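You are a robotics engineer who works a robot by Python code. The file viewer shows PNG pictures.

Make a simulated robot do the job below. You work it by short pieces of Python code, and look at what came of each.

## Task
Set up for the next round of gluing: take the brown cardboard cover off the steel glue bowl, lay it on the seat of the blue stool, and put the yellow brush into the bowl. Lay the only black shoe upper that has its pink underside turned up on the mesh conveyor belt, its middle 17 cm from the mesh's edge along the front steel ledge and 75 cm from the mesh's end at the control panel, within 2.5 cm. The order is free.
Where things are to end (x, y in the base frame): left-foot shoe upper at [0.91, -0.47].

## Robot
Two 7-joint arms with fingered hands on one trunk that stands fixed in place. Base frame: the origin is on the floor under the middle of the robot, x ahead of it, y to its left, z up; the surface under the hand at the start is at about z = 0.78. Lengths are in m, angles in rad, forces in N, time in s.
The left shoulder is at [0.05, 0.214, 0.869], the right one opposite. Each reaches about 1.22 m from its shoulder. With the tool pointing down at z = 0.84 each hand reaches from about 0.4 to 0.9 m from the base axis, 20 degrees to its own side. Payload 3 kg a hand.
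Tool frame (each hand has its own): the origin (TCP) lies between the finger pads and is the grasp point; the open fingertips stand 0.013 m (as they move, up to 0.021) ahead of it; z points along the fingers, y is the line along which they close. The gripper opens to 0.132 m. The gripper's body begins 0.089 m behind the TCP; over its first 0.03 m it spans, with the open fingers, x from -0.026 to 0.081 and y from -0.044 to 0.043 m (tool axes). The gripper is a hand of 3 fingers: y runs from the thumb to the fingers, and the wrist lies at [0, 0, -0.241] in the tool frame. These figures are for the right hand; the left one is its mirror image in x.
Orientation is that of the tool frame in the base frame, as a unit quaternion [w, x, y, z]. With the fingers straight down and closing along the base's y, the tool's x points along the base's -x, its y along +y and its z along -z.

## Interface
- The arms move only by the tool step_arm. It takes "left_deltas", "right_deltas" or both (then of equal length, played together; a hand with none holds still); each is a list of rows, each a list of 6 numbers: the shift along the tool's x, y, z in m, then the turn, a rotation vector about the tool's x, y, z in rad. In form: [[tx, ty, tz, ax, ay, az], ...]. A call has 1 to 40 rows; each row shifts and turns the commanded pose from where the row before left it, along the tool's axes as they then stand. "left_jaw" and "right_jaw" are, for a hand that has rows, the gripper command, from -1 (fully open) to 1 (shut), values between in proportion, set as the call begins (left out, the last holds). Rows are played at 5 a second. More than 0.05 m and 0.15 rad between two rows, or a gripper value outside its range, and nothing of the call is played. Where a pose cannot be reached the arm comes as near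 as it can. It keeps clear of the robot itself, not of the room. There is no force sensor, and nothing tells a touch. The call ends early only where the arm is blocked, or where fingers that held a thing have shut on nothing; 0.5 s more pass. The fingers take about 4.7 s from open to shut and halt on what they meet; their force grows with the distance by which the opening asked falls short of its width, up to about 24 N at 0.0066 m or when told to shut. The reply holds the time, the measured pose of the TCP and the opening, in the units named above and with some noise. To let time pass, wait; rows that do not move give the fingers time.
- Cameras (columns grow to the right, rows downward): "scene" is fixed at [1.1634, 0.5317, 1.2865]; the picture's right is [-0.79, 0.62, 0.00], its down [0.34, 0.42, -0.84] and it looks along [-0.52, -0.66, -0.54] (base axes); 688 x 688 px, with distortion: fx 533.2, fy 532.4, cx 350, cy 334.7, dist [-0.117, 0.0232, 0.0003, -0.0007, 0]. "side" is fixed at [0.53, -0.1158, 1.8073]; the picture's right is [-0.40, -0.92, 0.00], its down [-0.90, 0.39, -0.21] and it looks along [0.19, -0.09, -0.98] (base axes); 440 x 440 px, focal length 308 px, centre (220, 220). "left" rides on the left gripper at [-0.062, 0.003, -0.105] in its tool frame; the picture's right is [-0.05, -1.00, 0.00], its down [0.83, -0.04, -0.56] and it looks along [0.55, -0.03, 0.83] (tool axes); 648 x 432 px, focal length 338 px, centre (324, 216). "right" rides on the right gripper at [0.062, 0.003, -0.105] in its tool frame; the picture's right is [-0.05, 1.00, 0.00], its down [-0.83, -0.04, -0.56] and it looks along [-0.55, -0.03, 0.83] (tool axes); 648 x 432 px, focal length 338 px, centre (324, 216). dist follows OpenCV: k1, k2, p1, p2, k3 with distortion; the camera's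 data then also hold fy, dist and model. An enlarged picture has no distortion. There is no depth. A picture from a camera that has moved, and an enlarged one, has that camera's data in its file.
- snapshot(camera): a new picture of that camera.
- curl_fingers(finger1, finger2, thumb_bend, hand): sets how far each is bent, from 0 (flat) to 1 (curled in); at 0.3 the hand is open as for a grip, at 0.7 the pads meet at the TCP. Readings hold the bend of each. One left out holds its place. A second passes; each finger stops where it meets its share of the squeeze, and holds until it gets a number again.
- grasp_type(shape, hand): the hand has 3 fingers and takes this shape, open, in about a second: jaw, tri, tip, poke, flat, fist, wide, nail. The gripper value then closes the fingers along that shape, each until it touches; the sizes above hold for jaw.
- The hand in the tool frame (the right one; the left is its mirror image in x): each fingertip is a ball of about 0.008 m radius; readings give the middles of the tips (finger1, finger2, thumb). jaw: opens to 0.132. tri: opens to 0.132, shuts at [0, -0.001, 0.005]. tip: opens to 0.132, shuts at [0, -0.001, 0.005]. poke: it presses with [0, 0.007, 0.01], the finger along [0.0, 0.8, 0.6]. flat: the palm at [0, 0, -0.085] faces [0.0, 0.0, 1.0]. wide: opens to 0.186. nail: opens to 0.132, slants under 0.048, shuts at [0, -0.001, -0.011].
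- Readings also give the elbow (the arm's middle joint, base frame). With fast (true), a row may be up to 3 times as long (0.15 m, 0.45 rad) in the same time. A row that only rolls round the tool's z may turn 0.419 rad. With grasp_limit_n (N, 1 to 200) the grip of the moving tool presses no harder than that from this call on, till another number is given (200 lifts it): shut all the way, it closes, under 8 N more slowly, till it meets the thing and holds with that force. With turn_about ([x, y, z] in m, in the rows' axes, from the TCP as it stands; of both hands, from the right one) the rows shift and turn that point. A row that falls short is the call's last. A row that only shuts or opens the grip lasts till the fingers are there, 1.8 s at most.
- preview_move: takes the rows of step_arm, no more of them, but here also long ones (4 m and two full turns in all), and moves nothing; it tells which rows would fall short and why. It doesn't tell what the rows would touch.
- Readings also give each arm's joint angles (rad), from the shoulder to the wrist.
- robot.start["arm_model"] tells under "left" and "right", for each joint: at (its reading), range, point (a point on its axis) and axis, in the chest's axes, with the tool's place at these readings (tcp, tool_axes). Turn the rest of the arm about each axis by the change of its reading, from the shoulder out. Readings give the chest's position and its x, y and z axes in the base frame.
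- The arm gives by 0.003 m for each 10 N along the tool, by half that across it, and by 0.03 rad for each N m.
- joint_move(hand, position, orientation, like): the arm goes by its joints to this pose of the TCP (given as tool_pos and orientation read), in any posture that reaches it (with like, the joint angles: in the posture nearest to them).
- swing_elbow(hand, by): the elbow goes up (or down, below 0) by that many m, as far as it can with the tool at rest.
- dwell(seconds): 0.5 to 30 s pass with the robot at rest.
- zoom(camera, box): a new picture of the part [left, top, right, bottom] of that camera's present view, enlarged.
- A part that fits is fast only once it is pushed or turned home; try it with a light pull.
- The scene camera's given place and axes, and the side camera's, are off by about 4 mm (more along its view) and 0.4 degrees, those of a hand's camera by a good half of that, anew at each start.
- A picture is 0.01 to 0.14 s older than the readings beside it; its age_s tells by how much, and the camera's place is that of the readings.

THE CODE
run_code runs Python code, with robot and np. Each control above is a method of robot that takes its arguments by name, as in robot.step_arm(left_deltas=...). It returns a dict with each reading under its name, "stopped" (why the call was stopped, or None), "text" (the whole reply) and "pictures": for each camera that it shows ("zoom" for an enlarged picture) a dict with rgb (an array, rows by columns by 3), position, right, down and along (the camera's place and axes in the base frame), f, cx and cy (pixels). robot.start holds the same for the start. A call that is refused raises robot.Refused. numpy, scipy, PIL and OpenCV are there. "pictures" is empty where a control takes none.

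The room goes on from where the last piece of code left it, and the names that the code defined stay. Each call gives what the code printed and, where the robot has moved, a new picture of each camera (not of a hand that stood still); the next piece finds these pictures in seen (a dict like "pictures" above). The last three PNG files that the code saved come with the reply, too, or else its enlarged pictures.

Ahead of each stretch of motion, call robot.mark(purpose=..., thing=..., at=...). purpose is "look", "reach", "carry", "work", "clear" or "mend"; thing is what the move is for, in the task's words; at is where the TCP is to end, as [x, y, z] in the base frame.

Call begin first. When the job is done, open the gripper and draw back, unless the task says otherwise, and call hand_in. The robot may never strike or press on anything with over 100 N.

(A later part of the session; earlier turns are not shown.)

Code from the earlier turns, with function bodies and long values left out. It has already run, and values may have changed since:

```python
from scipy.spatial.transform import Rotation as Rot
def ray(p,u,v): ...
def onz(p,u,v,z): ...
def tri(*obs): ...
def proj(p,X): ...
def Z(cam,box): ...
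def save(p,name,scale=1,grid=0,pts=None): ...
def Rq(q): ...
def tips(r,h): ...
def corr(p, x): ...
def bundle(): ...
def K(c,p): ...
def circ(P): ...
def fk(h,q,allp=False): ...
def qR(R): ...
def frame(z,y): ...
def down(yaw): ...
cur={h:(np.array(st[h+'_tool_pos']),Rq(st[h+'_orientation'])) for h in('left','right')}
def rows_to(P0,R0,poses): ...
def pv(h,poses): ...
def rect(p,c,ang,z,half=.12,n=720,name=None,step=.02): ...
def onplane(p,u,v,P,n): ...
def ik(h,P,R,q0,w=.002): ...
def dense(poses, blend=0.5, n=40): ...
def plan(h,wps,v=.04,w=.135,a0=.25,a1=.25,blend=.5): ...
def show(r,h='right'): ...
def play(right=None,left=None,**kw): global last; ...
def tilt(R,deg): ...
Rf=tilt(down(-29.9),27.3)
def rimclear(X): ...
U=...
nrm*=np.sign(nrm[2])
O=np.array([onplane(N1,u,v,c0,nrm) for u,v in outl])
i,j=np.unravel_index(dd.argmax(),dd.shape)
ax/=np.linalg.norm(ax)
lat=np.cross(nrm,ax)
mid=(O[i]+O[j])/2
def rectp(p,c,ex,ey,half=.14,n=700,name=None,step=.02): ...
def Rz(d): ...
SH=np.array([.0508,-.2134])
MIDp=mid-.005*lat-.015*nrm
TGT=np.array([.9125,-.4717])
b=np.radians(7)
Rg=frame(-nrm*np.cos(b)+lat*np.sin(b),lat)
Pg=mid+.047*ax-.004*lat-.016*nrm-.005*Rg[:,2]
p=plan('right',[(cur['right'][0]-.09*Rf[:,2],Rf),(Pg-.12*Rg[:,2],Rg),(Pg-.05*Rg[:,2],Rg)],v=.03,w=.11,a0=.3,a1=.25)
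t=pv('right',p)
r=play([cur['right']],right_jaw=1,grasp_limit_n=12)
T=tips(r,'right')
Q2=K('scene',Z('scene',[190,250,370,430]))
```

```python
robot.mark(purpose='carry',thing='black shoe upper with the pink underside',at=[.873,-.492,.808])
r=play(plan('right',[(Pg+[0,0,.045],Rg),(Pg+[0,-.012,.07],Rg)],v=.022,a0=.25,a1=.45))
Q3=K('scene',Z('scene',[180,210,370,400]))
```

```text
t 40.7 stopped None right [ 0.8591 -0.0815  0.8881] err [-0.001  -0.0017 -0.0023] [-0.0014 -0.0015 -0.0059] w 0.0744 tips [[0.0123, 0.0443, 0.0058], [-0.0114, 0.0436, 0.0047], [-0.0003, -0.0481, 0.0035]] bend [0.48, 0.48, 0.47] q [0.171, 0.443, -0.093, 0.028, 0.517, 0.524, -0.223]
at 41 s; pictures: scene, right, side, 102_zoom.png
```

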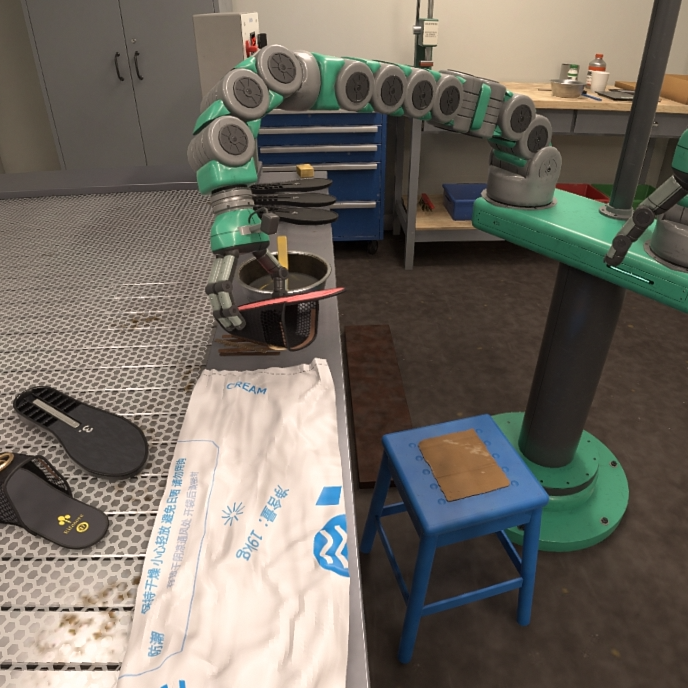

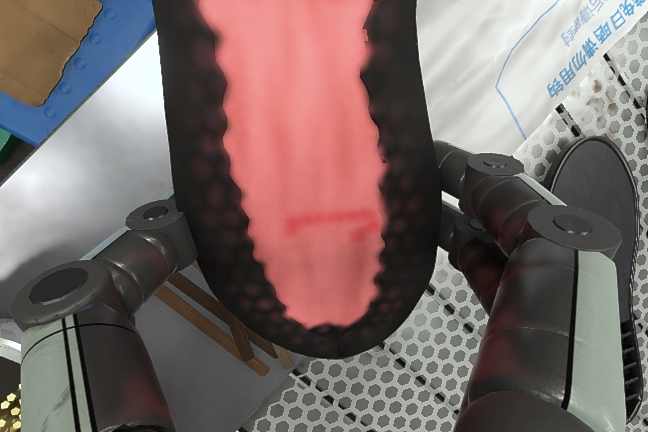

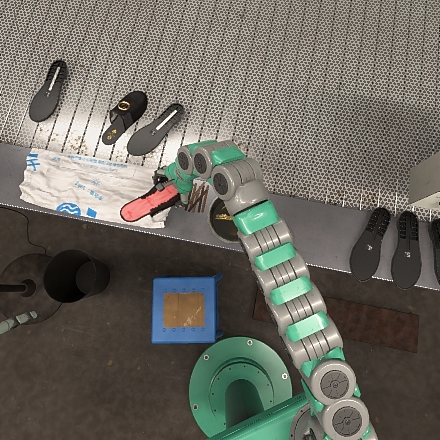

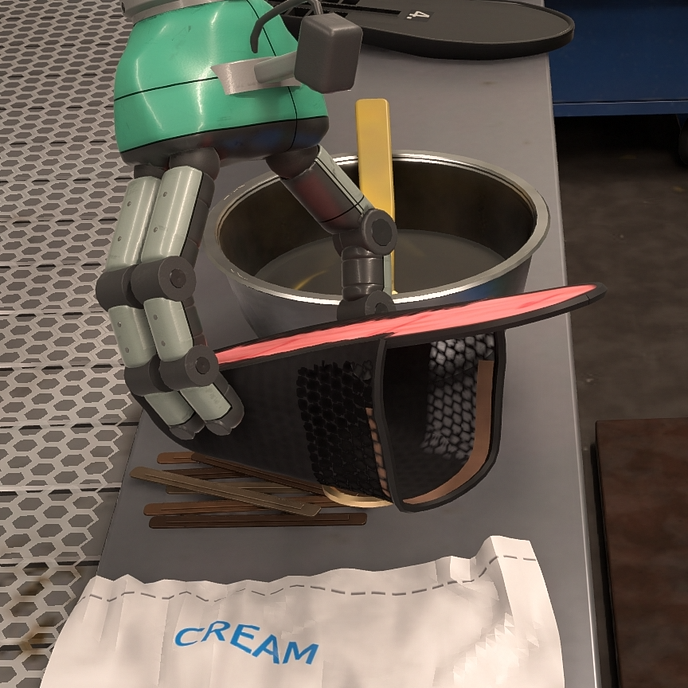

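```python
rot=-80;Rp=Rz(rot)@Rg;off=Rz(rot)@(Pg-MIDp);Pp_=np.r_[TGT+off[:2],Pg[2]-.014]
p=plan('right',[([.868,-.17,.925],Rz(-16)@Rg),(np.r_[Pp_[:2],.925]+[0,.02,0],Rp),(Pp_+[0,0,.022],Rp)],v=.036,w=.12,a0=.3,a1=.17)
t=pv('right',p);print(len(p),t,Pp_)
if t.startswith('every'):
    r=play(p)
    V1=K('scene',Z('scene',[75,200,215,340]));V2=K('side',Z('side',[235,100,325,190]))
```

```text
18 every row is in reach
right fingertips at the last pose, as now bent (base frame): [[0.901, -0.528, 0.838], [0.882, -0.538, 0.828], [0.856, -0.45, 0.814]] [ 0.8735 -0.493   0.8064]
t 44.8 stopped None right [ 0.8735 -0.492   0.827 ] err [-0.      0.001  -0.0014] [-0.0009 -0.0024 -0.0042] w 0.0744 tips [[0.0123, 0.0443, 0.0058], [-0.0114, 0.0436, 0.0047], [-0.0003, -0.0481, 0.0035]] bend [0.48, 0.48, 0.47] q [0.321, 0.384, 0.051, 0.183, 0.197, 0.269, 0.597]
at 45 s; pictures: scene, right, side, 106_zoom.png, 107_zoom.png
```

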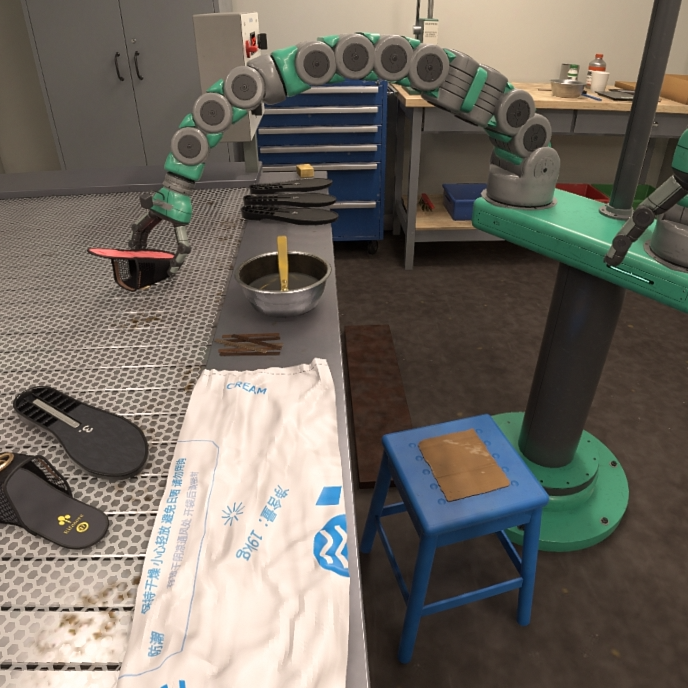

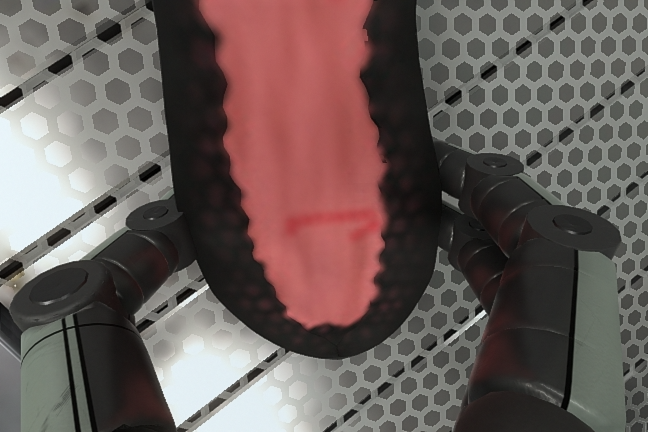

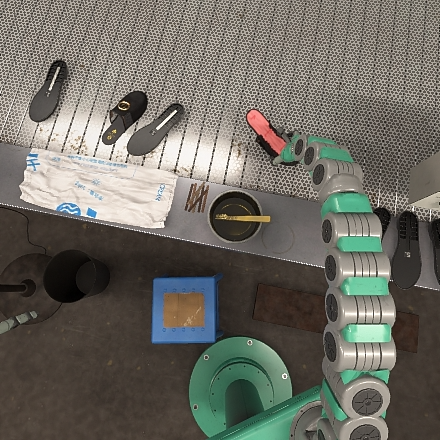

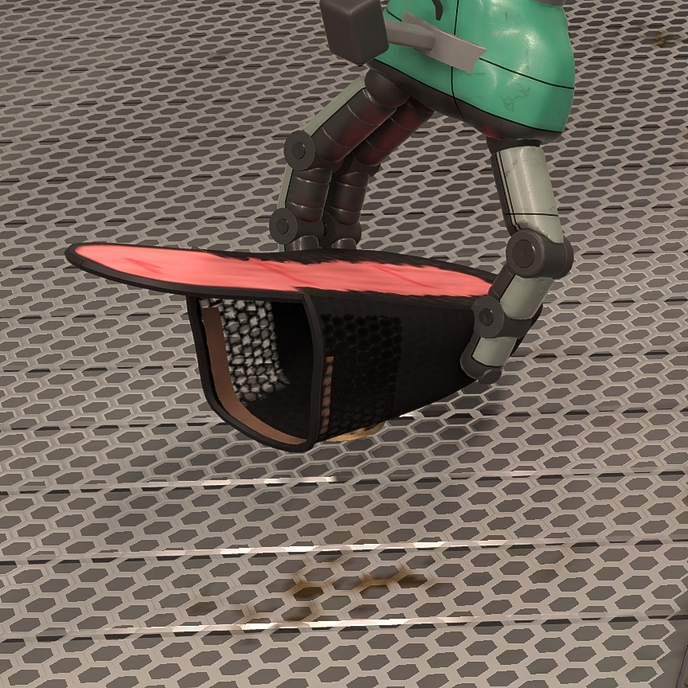

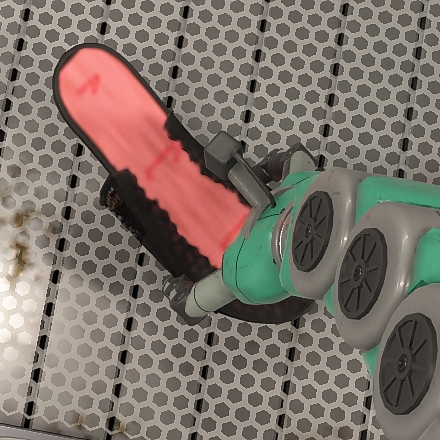

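```python
Pn=np.array(last['right_tool_pos'])
def pred(X): return Pn+Rz(rot)@(X-Pg)
V3=K('right',seen['right'])
print('j2',tri((V2,118,176),(V1,309,290)),pred(U['j2'][0]))
print('heelmark',tri((V2,96,79),(V1,128,259)),pred(U['heelmark'][0]))
print('midmark',tri((V2,150,172),(V1,322,282)),pred(U['midmark'][0]))
print('toemark',tri((V2,222,248),(V1,440,286),(V3,290,230)),pred(U['toemark'][0]))
print('mid',pred(MIDp),pred(mid-.005*lat))
```

```text
j2 (array([ 0.9264, -0.4297,  0.8748]), [0.0001, 0.0001]) [ 0.9316 -0.4265  0.8738]
heelmark (array([ 0.9862, -0.4377,  0.9014]), [0.0009, 0.0009]) [ 0.9887 -0.4388  0.8986]
midmark (array([ 0.9188, -0.4504,  0.8702]), [0.0038, 0.0038]) [ 0.9233 -0.45    0.8659]
toemark (array([ 0.8607, -0.4835,  0.8398]), [0.0026, 0.0024, 0.0003]) [ 0.8648 -0.4857  0.8368]
mid [ 0.9125 -0.4707  0.843 ] [ 0.9062 -0.4722  0.8565]
at 45 s; pictures: none, as the robot has not moved
```

```python
Pq=np.r_[Pp_[:2]+[.003,0],.8065]
r=play(plan('right',[(Pq,Rp)],v=.008,a0=.5,a1=.25))
V4=K('scene',Z('scene',[75,200,215,340]))
```

```text
t 46.0 stopped None right [ 0.8753 -0.4937  0.8087] err [-0.0012 -0.0007  0.0022] [ 0.0031 -0.0057 -0.0007] w 0.0742 tips [[0.0123, 0.0443, 0.0058], [-0.0114, 0.0436, 0.0047], [-0.0003, -0.0481, 0.0035]] bend [0.48, 0.48, 0.47] q [0.318, 0.394, 0.054, 0.182, 0.206, 0.262, 0.583]
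at 46 s; pictures: scene, right, side, 110_zoom.png
```

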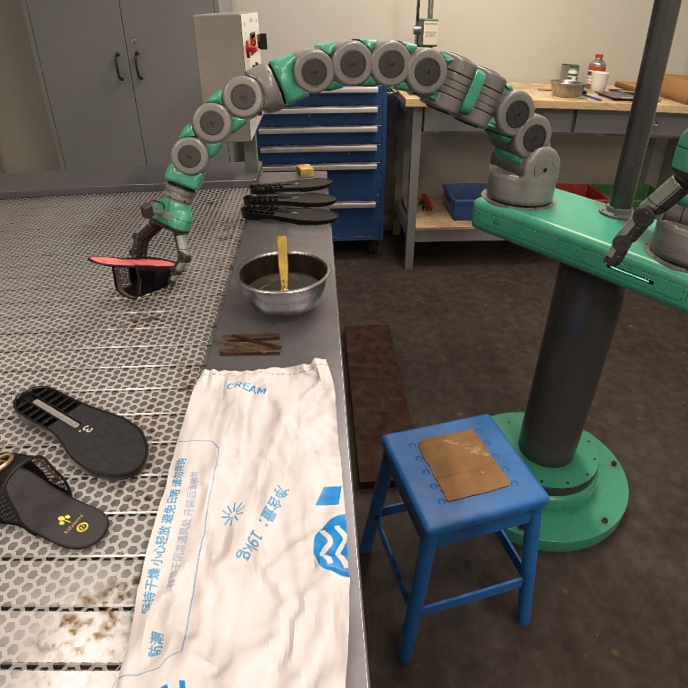

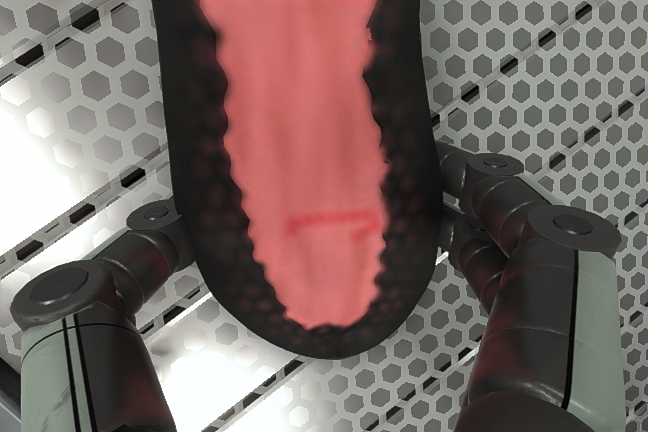

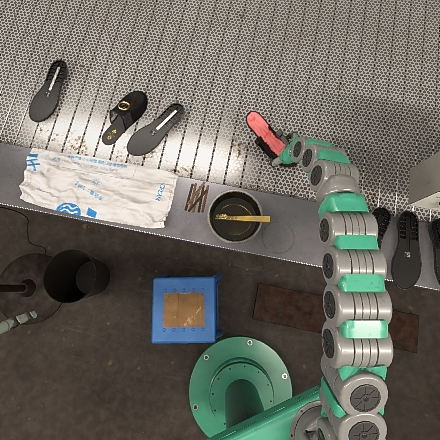

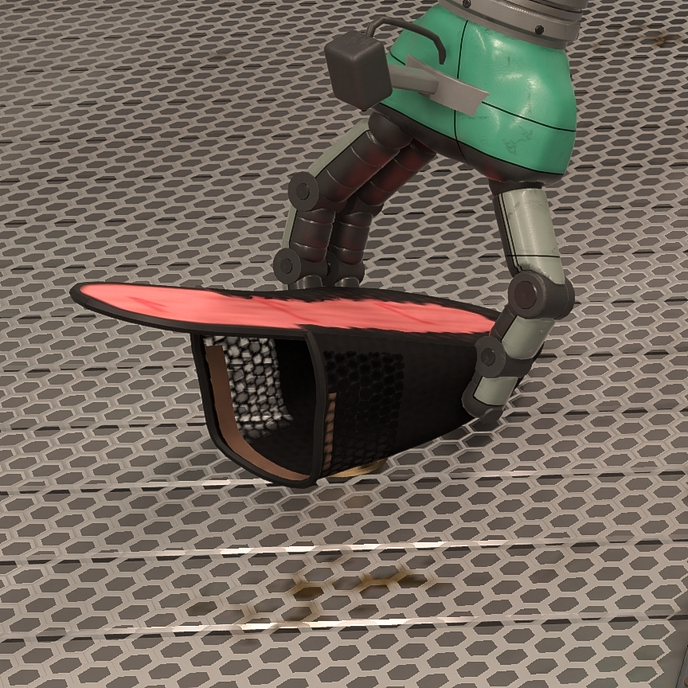

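```python
PE=np.array([.76,-.50,1.0])
robot.mark(purpose='clear',thing='black shoe upper with the pink underside',at=[float(x) for x in PE])
r=play([cur['right']],right_jaw=-.28)
V4=K('scene',Z('scene',[75,200,215,340]))
```

```text
t 47.8 stopped None right [ 0.8752 -0.4931  0.8052] err [-0.0013 -0.0001 -0.0013] [ 0.0005 -0.0036  0.0002] w 0.1188 tips [[0.0116, 0.0667, 0.0046], [-0.0113, 0.0669, 0.005], [-0.0006, -0.0694, 0.0039]] bend [0.34, 0.34, 0.34] q [0.318, 0.396, 0.052, 0.183, 0.206, 0.26, 0.583]
at 48 s; pictures: scene, right, side, 113_zoom.png
```

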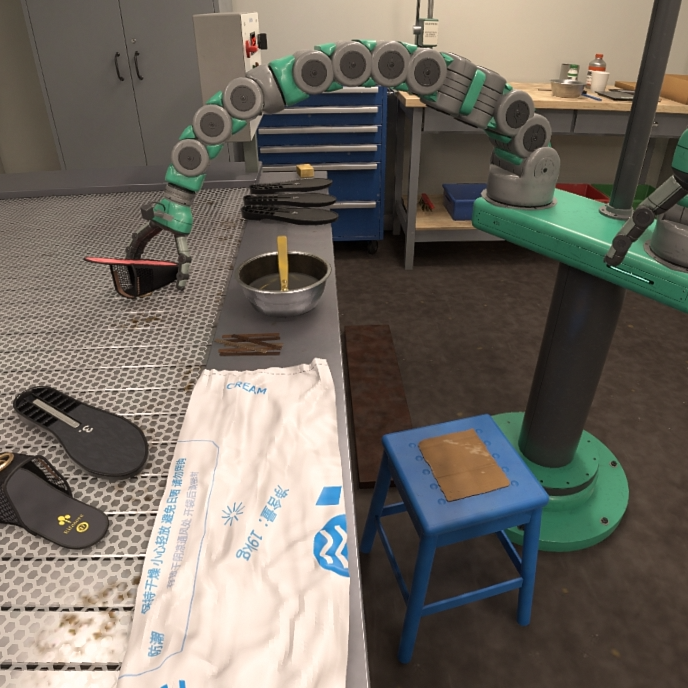

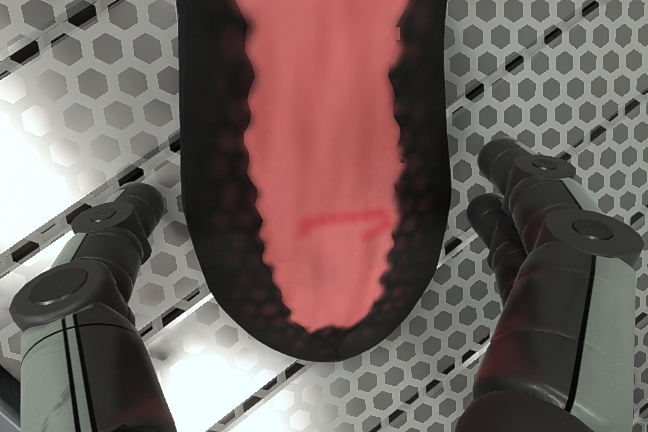

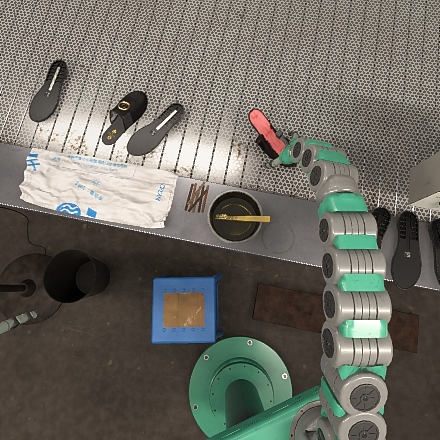

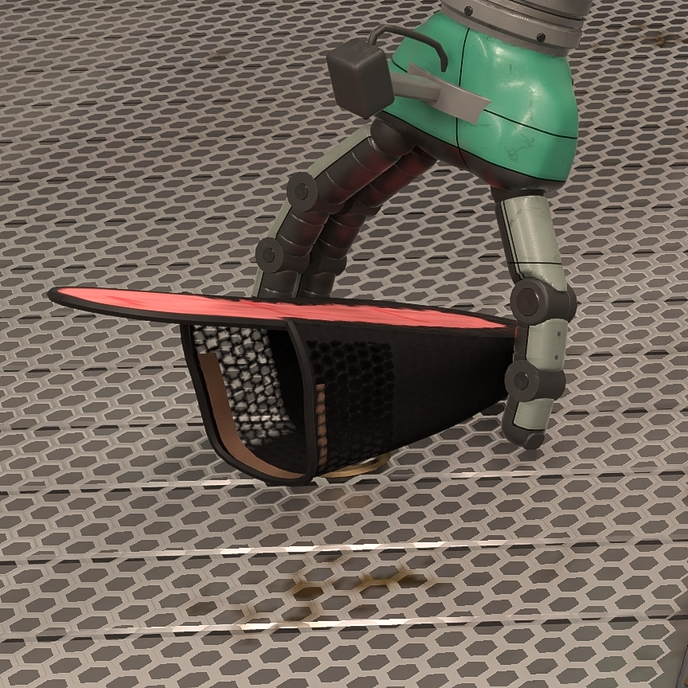

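```python
p=plan('right',[(Pq-.09*Rp[:,2],Rp),(PE,Rp)],v=.035,a0=.25,a1=.25)
t=pv('right',p);print(len(p),t)
if t.startswith('every'):
    r=play(p,right_jaw=-.45)
    W1=K('scene',Z('scene',[75,210,205,340]));W2=K('side',Z('side',[235,95,320,180]));W3=K('right',robot.snapshot(camera='right')['pictures']['right'])
```

```text
10 every row is in reach
right fingertips at the last pose, as now bent (base frame): [[0.796, -0.555, 1.014], [0.777, -0.565, 1.004], [0.734, -0.438, 0.981]]
t 50.3 stopped None right [ 0.7595 -0.4987  0.9985] err [-0.0005  0.0013 -0.0015] [ 0.0005 -0.0036  0.0002] w 0.13 tips [[0.0124, 0.0749, 0.0041], [-0.0121, 0.0755, 0.0043], [-0.0003, -0.0762, 0.0031]] bend [0.29, 0.29, 0.31] q [0.377, 0.229, 0.072, 0.279, 0.133, 0.297, 0.569]
at 50 s; pictures: scene, right, side, 117_zoom.png, 118_zoom.png
```

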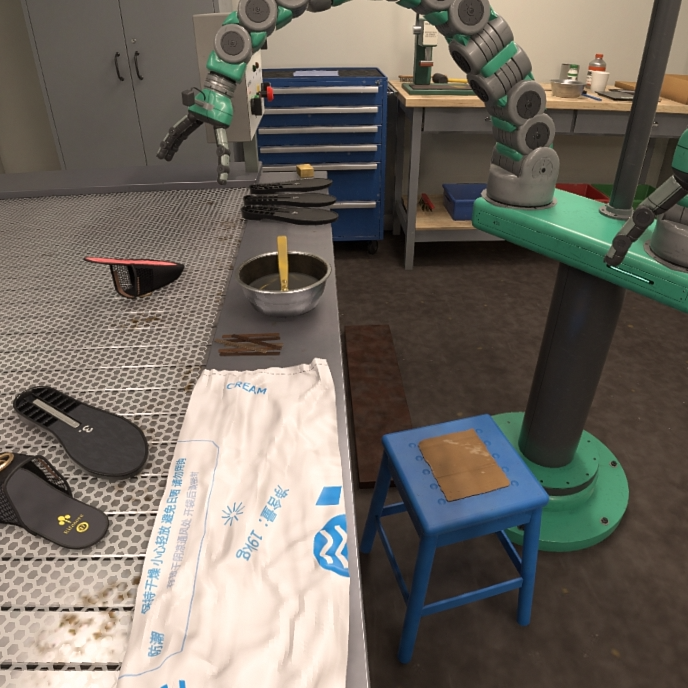

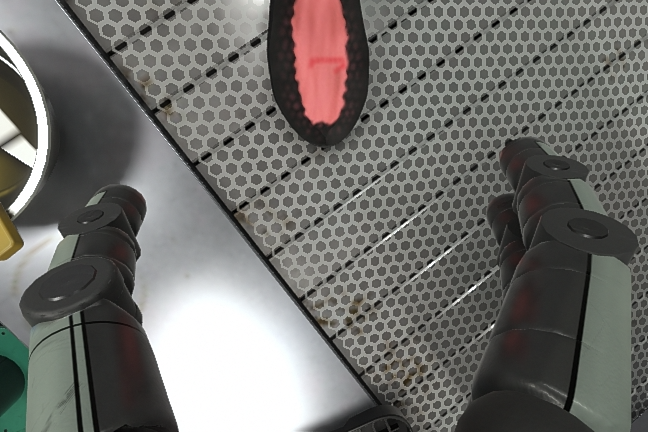

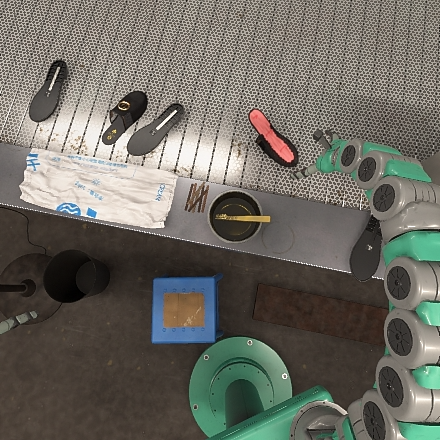

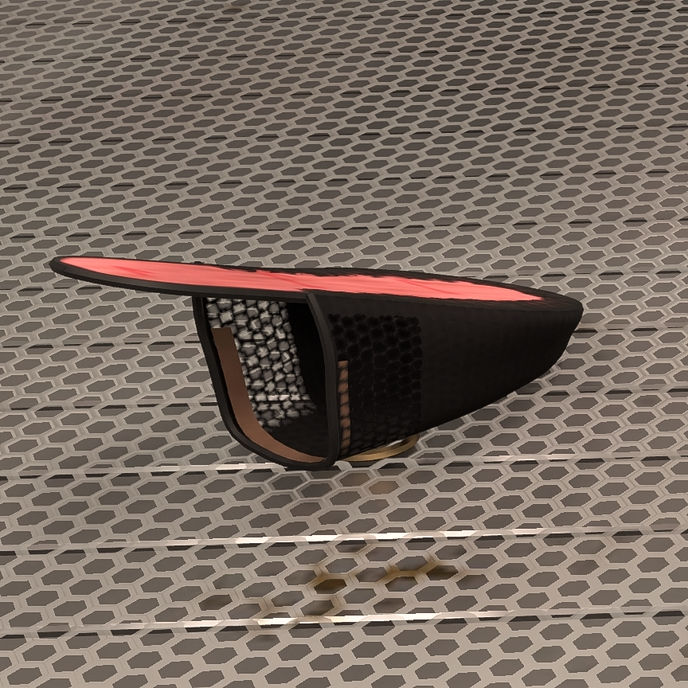

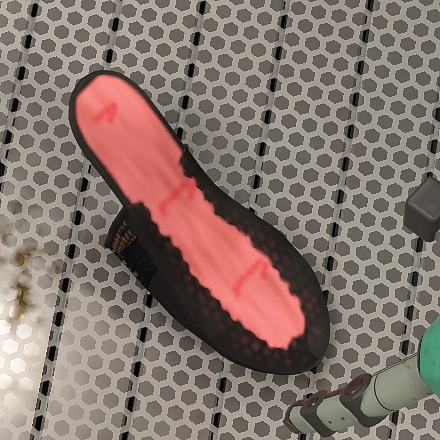

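```python
F={'j2':tri((W2,130,207),(W1,309,292)),'toemark':tri((W2,233,288),(W3,311,67),(W1,443,289)),'heelmark':tri((W2,115,103),(W1,116,269)),'j1':tri((W2,186,148),(W1,186,262))}
print(F)
toe=tri((W2,316,362),(W3,325,146));print('toe',toe)
A=np.array([U[n][0] for n in F]);B=np.array([F[n][0] for n in F])
Rf_,rs=Rot.align_vectors(B-B.mean(0),A-A.mean(0));Tm=lambda X:B.mean(0)+Rf_.apply(X-A.mean(0))
print(rs,'toe pred',Tm(O[j]))
for d_ in(0,.015,.035):
    m=Tm(mid-.005*lat-d_*nrm);print(d_,m,np.linalg.norm(m[:2]-[.91,-.47]),'from ledge',(m[:2]-[.5572,-.6907])@[.8237,-.567],'from end cover',m[:2]@[.567,.8237]+.543)
Y1=Z('side',[180,165,290,275]);Y2=Z('side',[130,250,250,370]);Y3=Z('scene',[60,190,360,490])
```

```text
{'j2': (array([ 0.9346, -0.4391,  0.8605]), [0.0001, 0.0001]), 'toemark': (array([ 0.8671, -0.4915,  0.8218]), [0.0032, 0.0062, 0.0036]), 'heelmark': (array([ 0.9951, -0.4537,  0.8823]), [0.0005, 0.0005]), 'j1': (array([ 0.961 , -0.4924,  0.8602]), [0.0026, 0.0026])}
toe (array([ 0.8067, -0.5288,  0.7966]), [0.0011, 0.0011])
0.002472605218916585 toe pred [ 0.807  -0.5342  0.7868]
0 [ 0.9092 -0.4815  0.8405] 0.011499619825310625 from ledge 0.1713320309907526 from end cover 0.66194115719013
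0.015 [ 0.9149 -0.4786  0.8269] 0.0098610719336956 from ledge 0.17433580811758312 from end cover 0.6675255299754739
0.035 [ 0.9224 -0.4747  0.8088] 0.013253991259279231 from ledge 0.1783408442866904 from end cover 0.6749713603559322
at 50 s; pictures: 121_zoom.png, 122_zoom.png, 123_zoom.png
```

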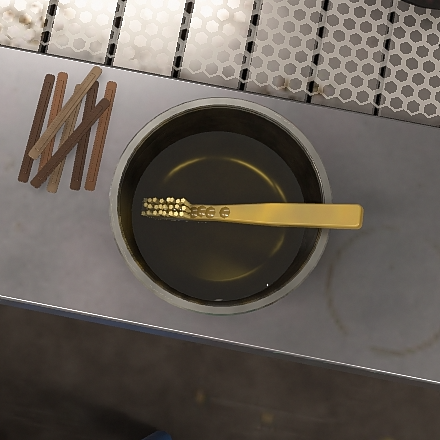

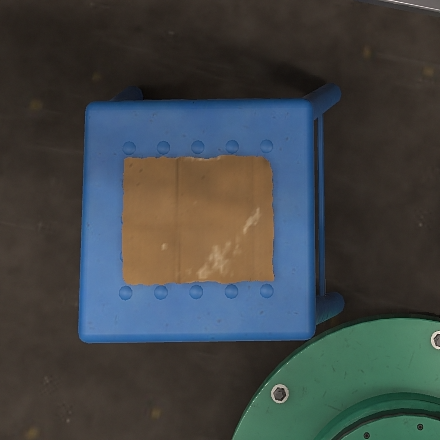

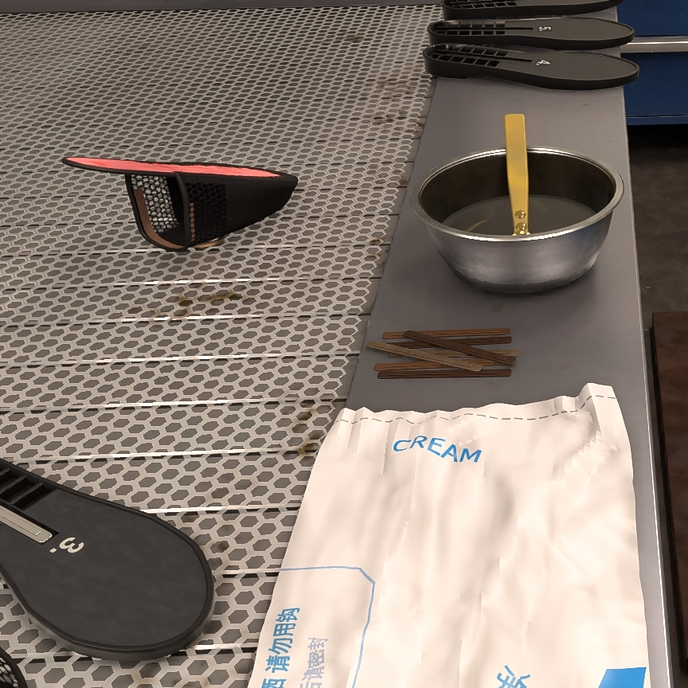

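Request:
hand_in()

```text
Handed in.
```

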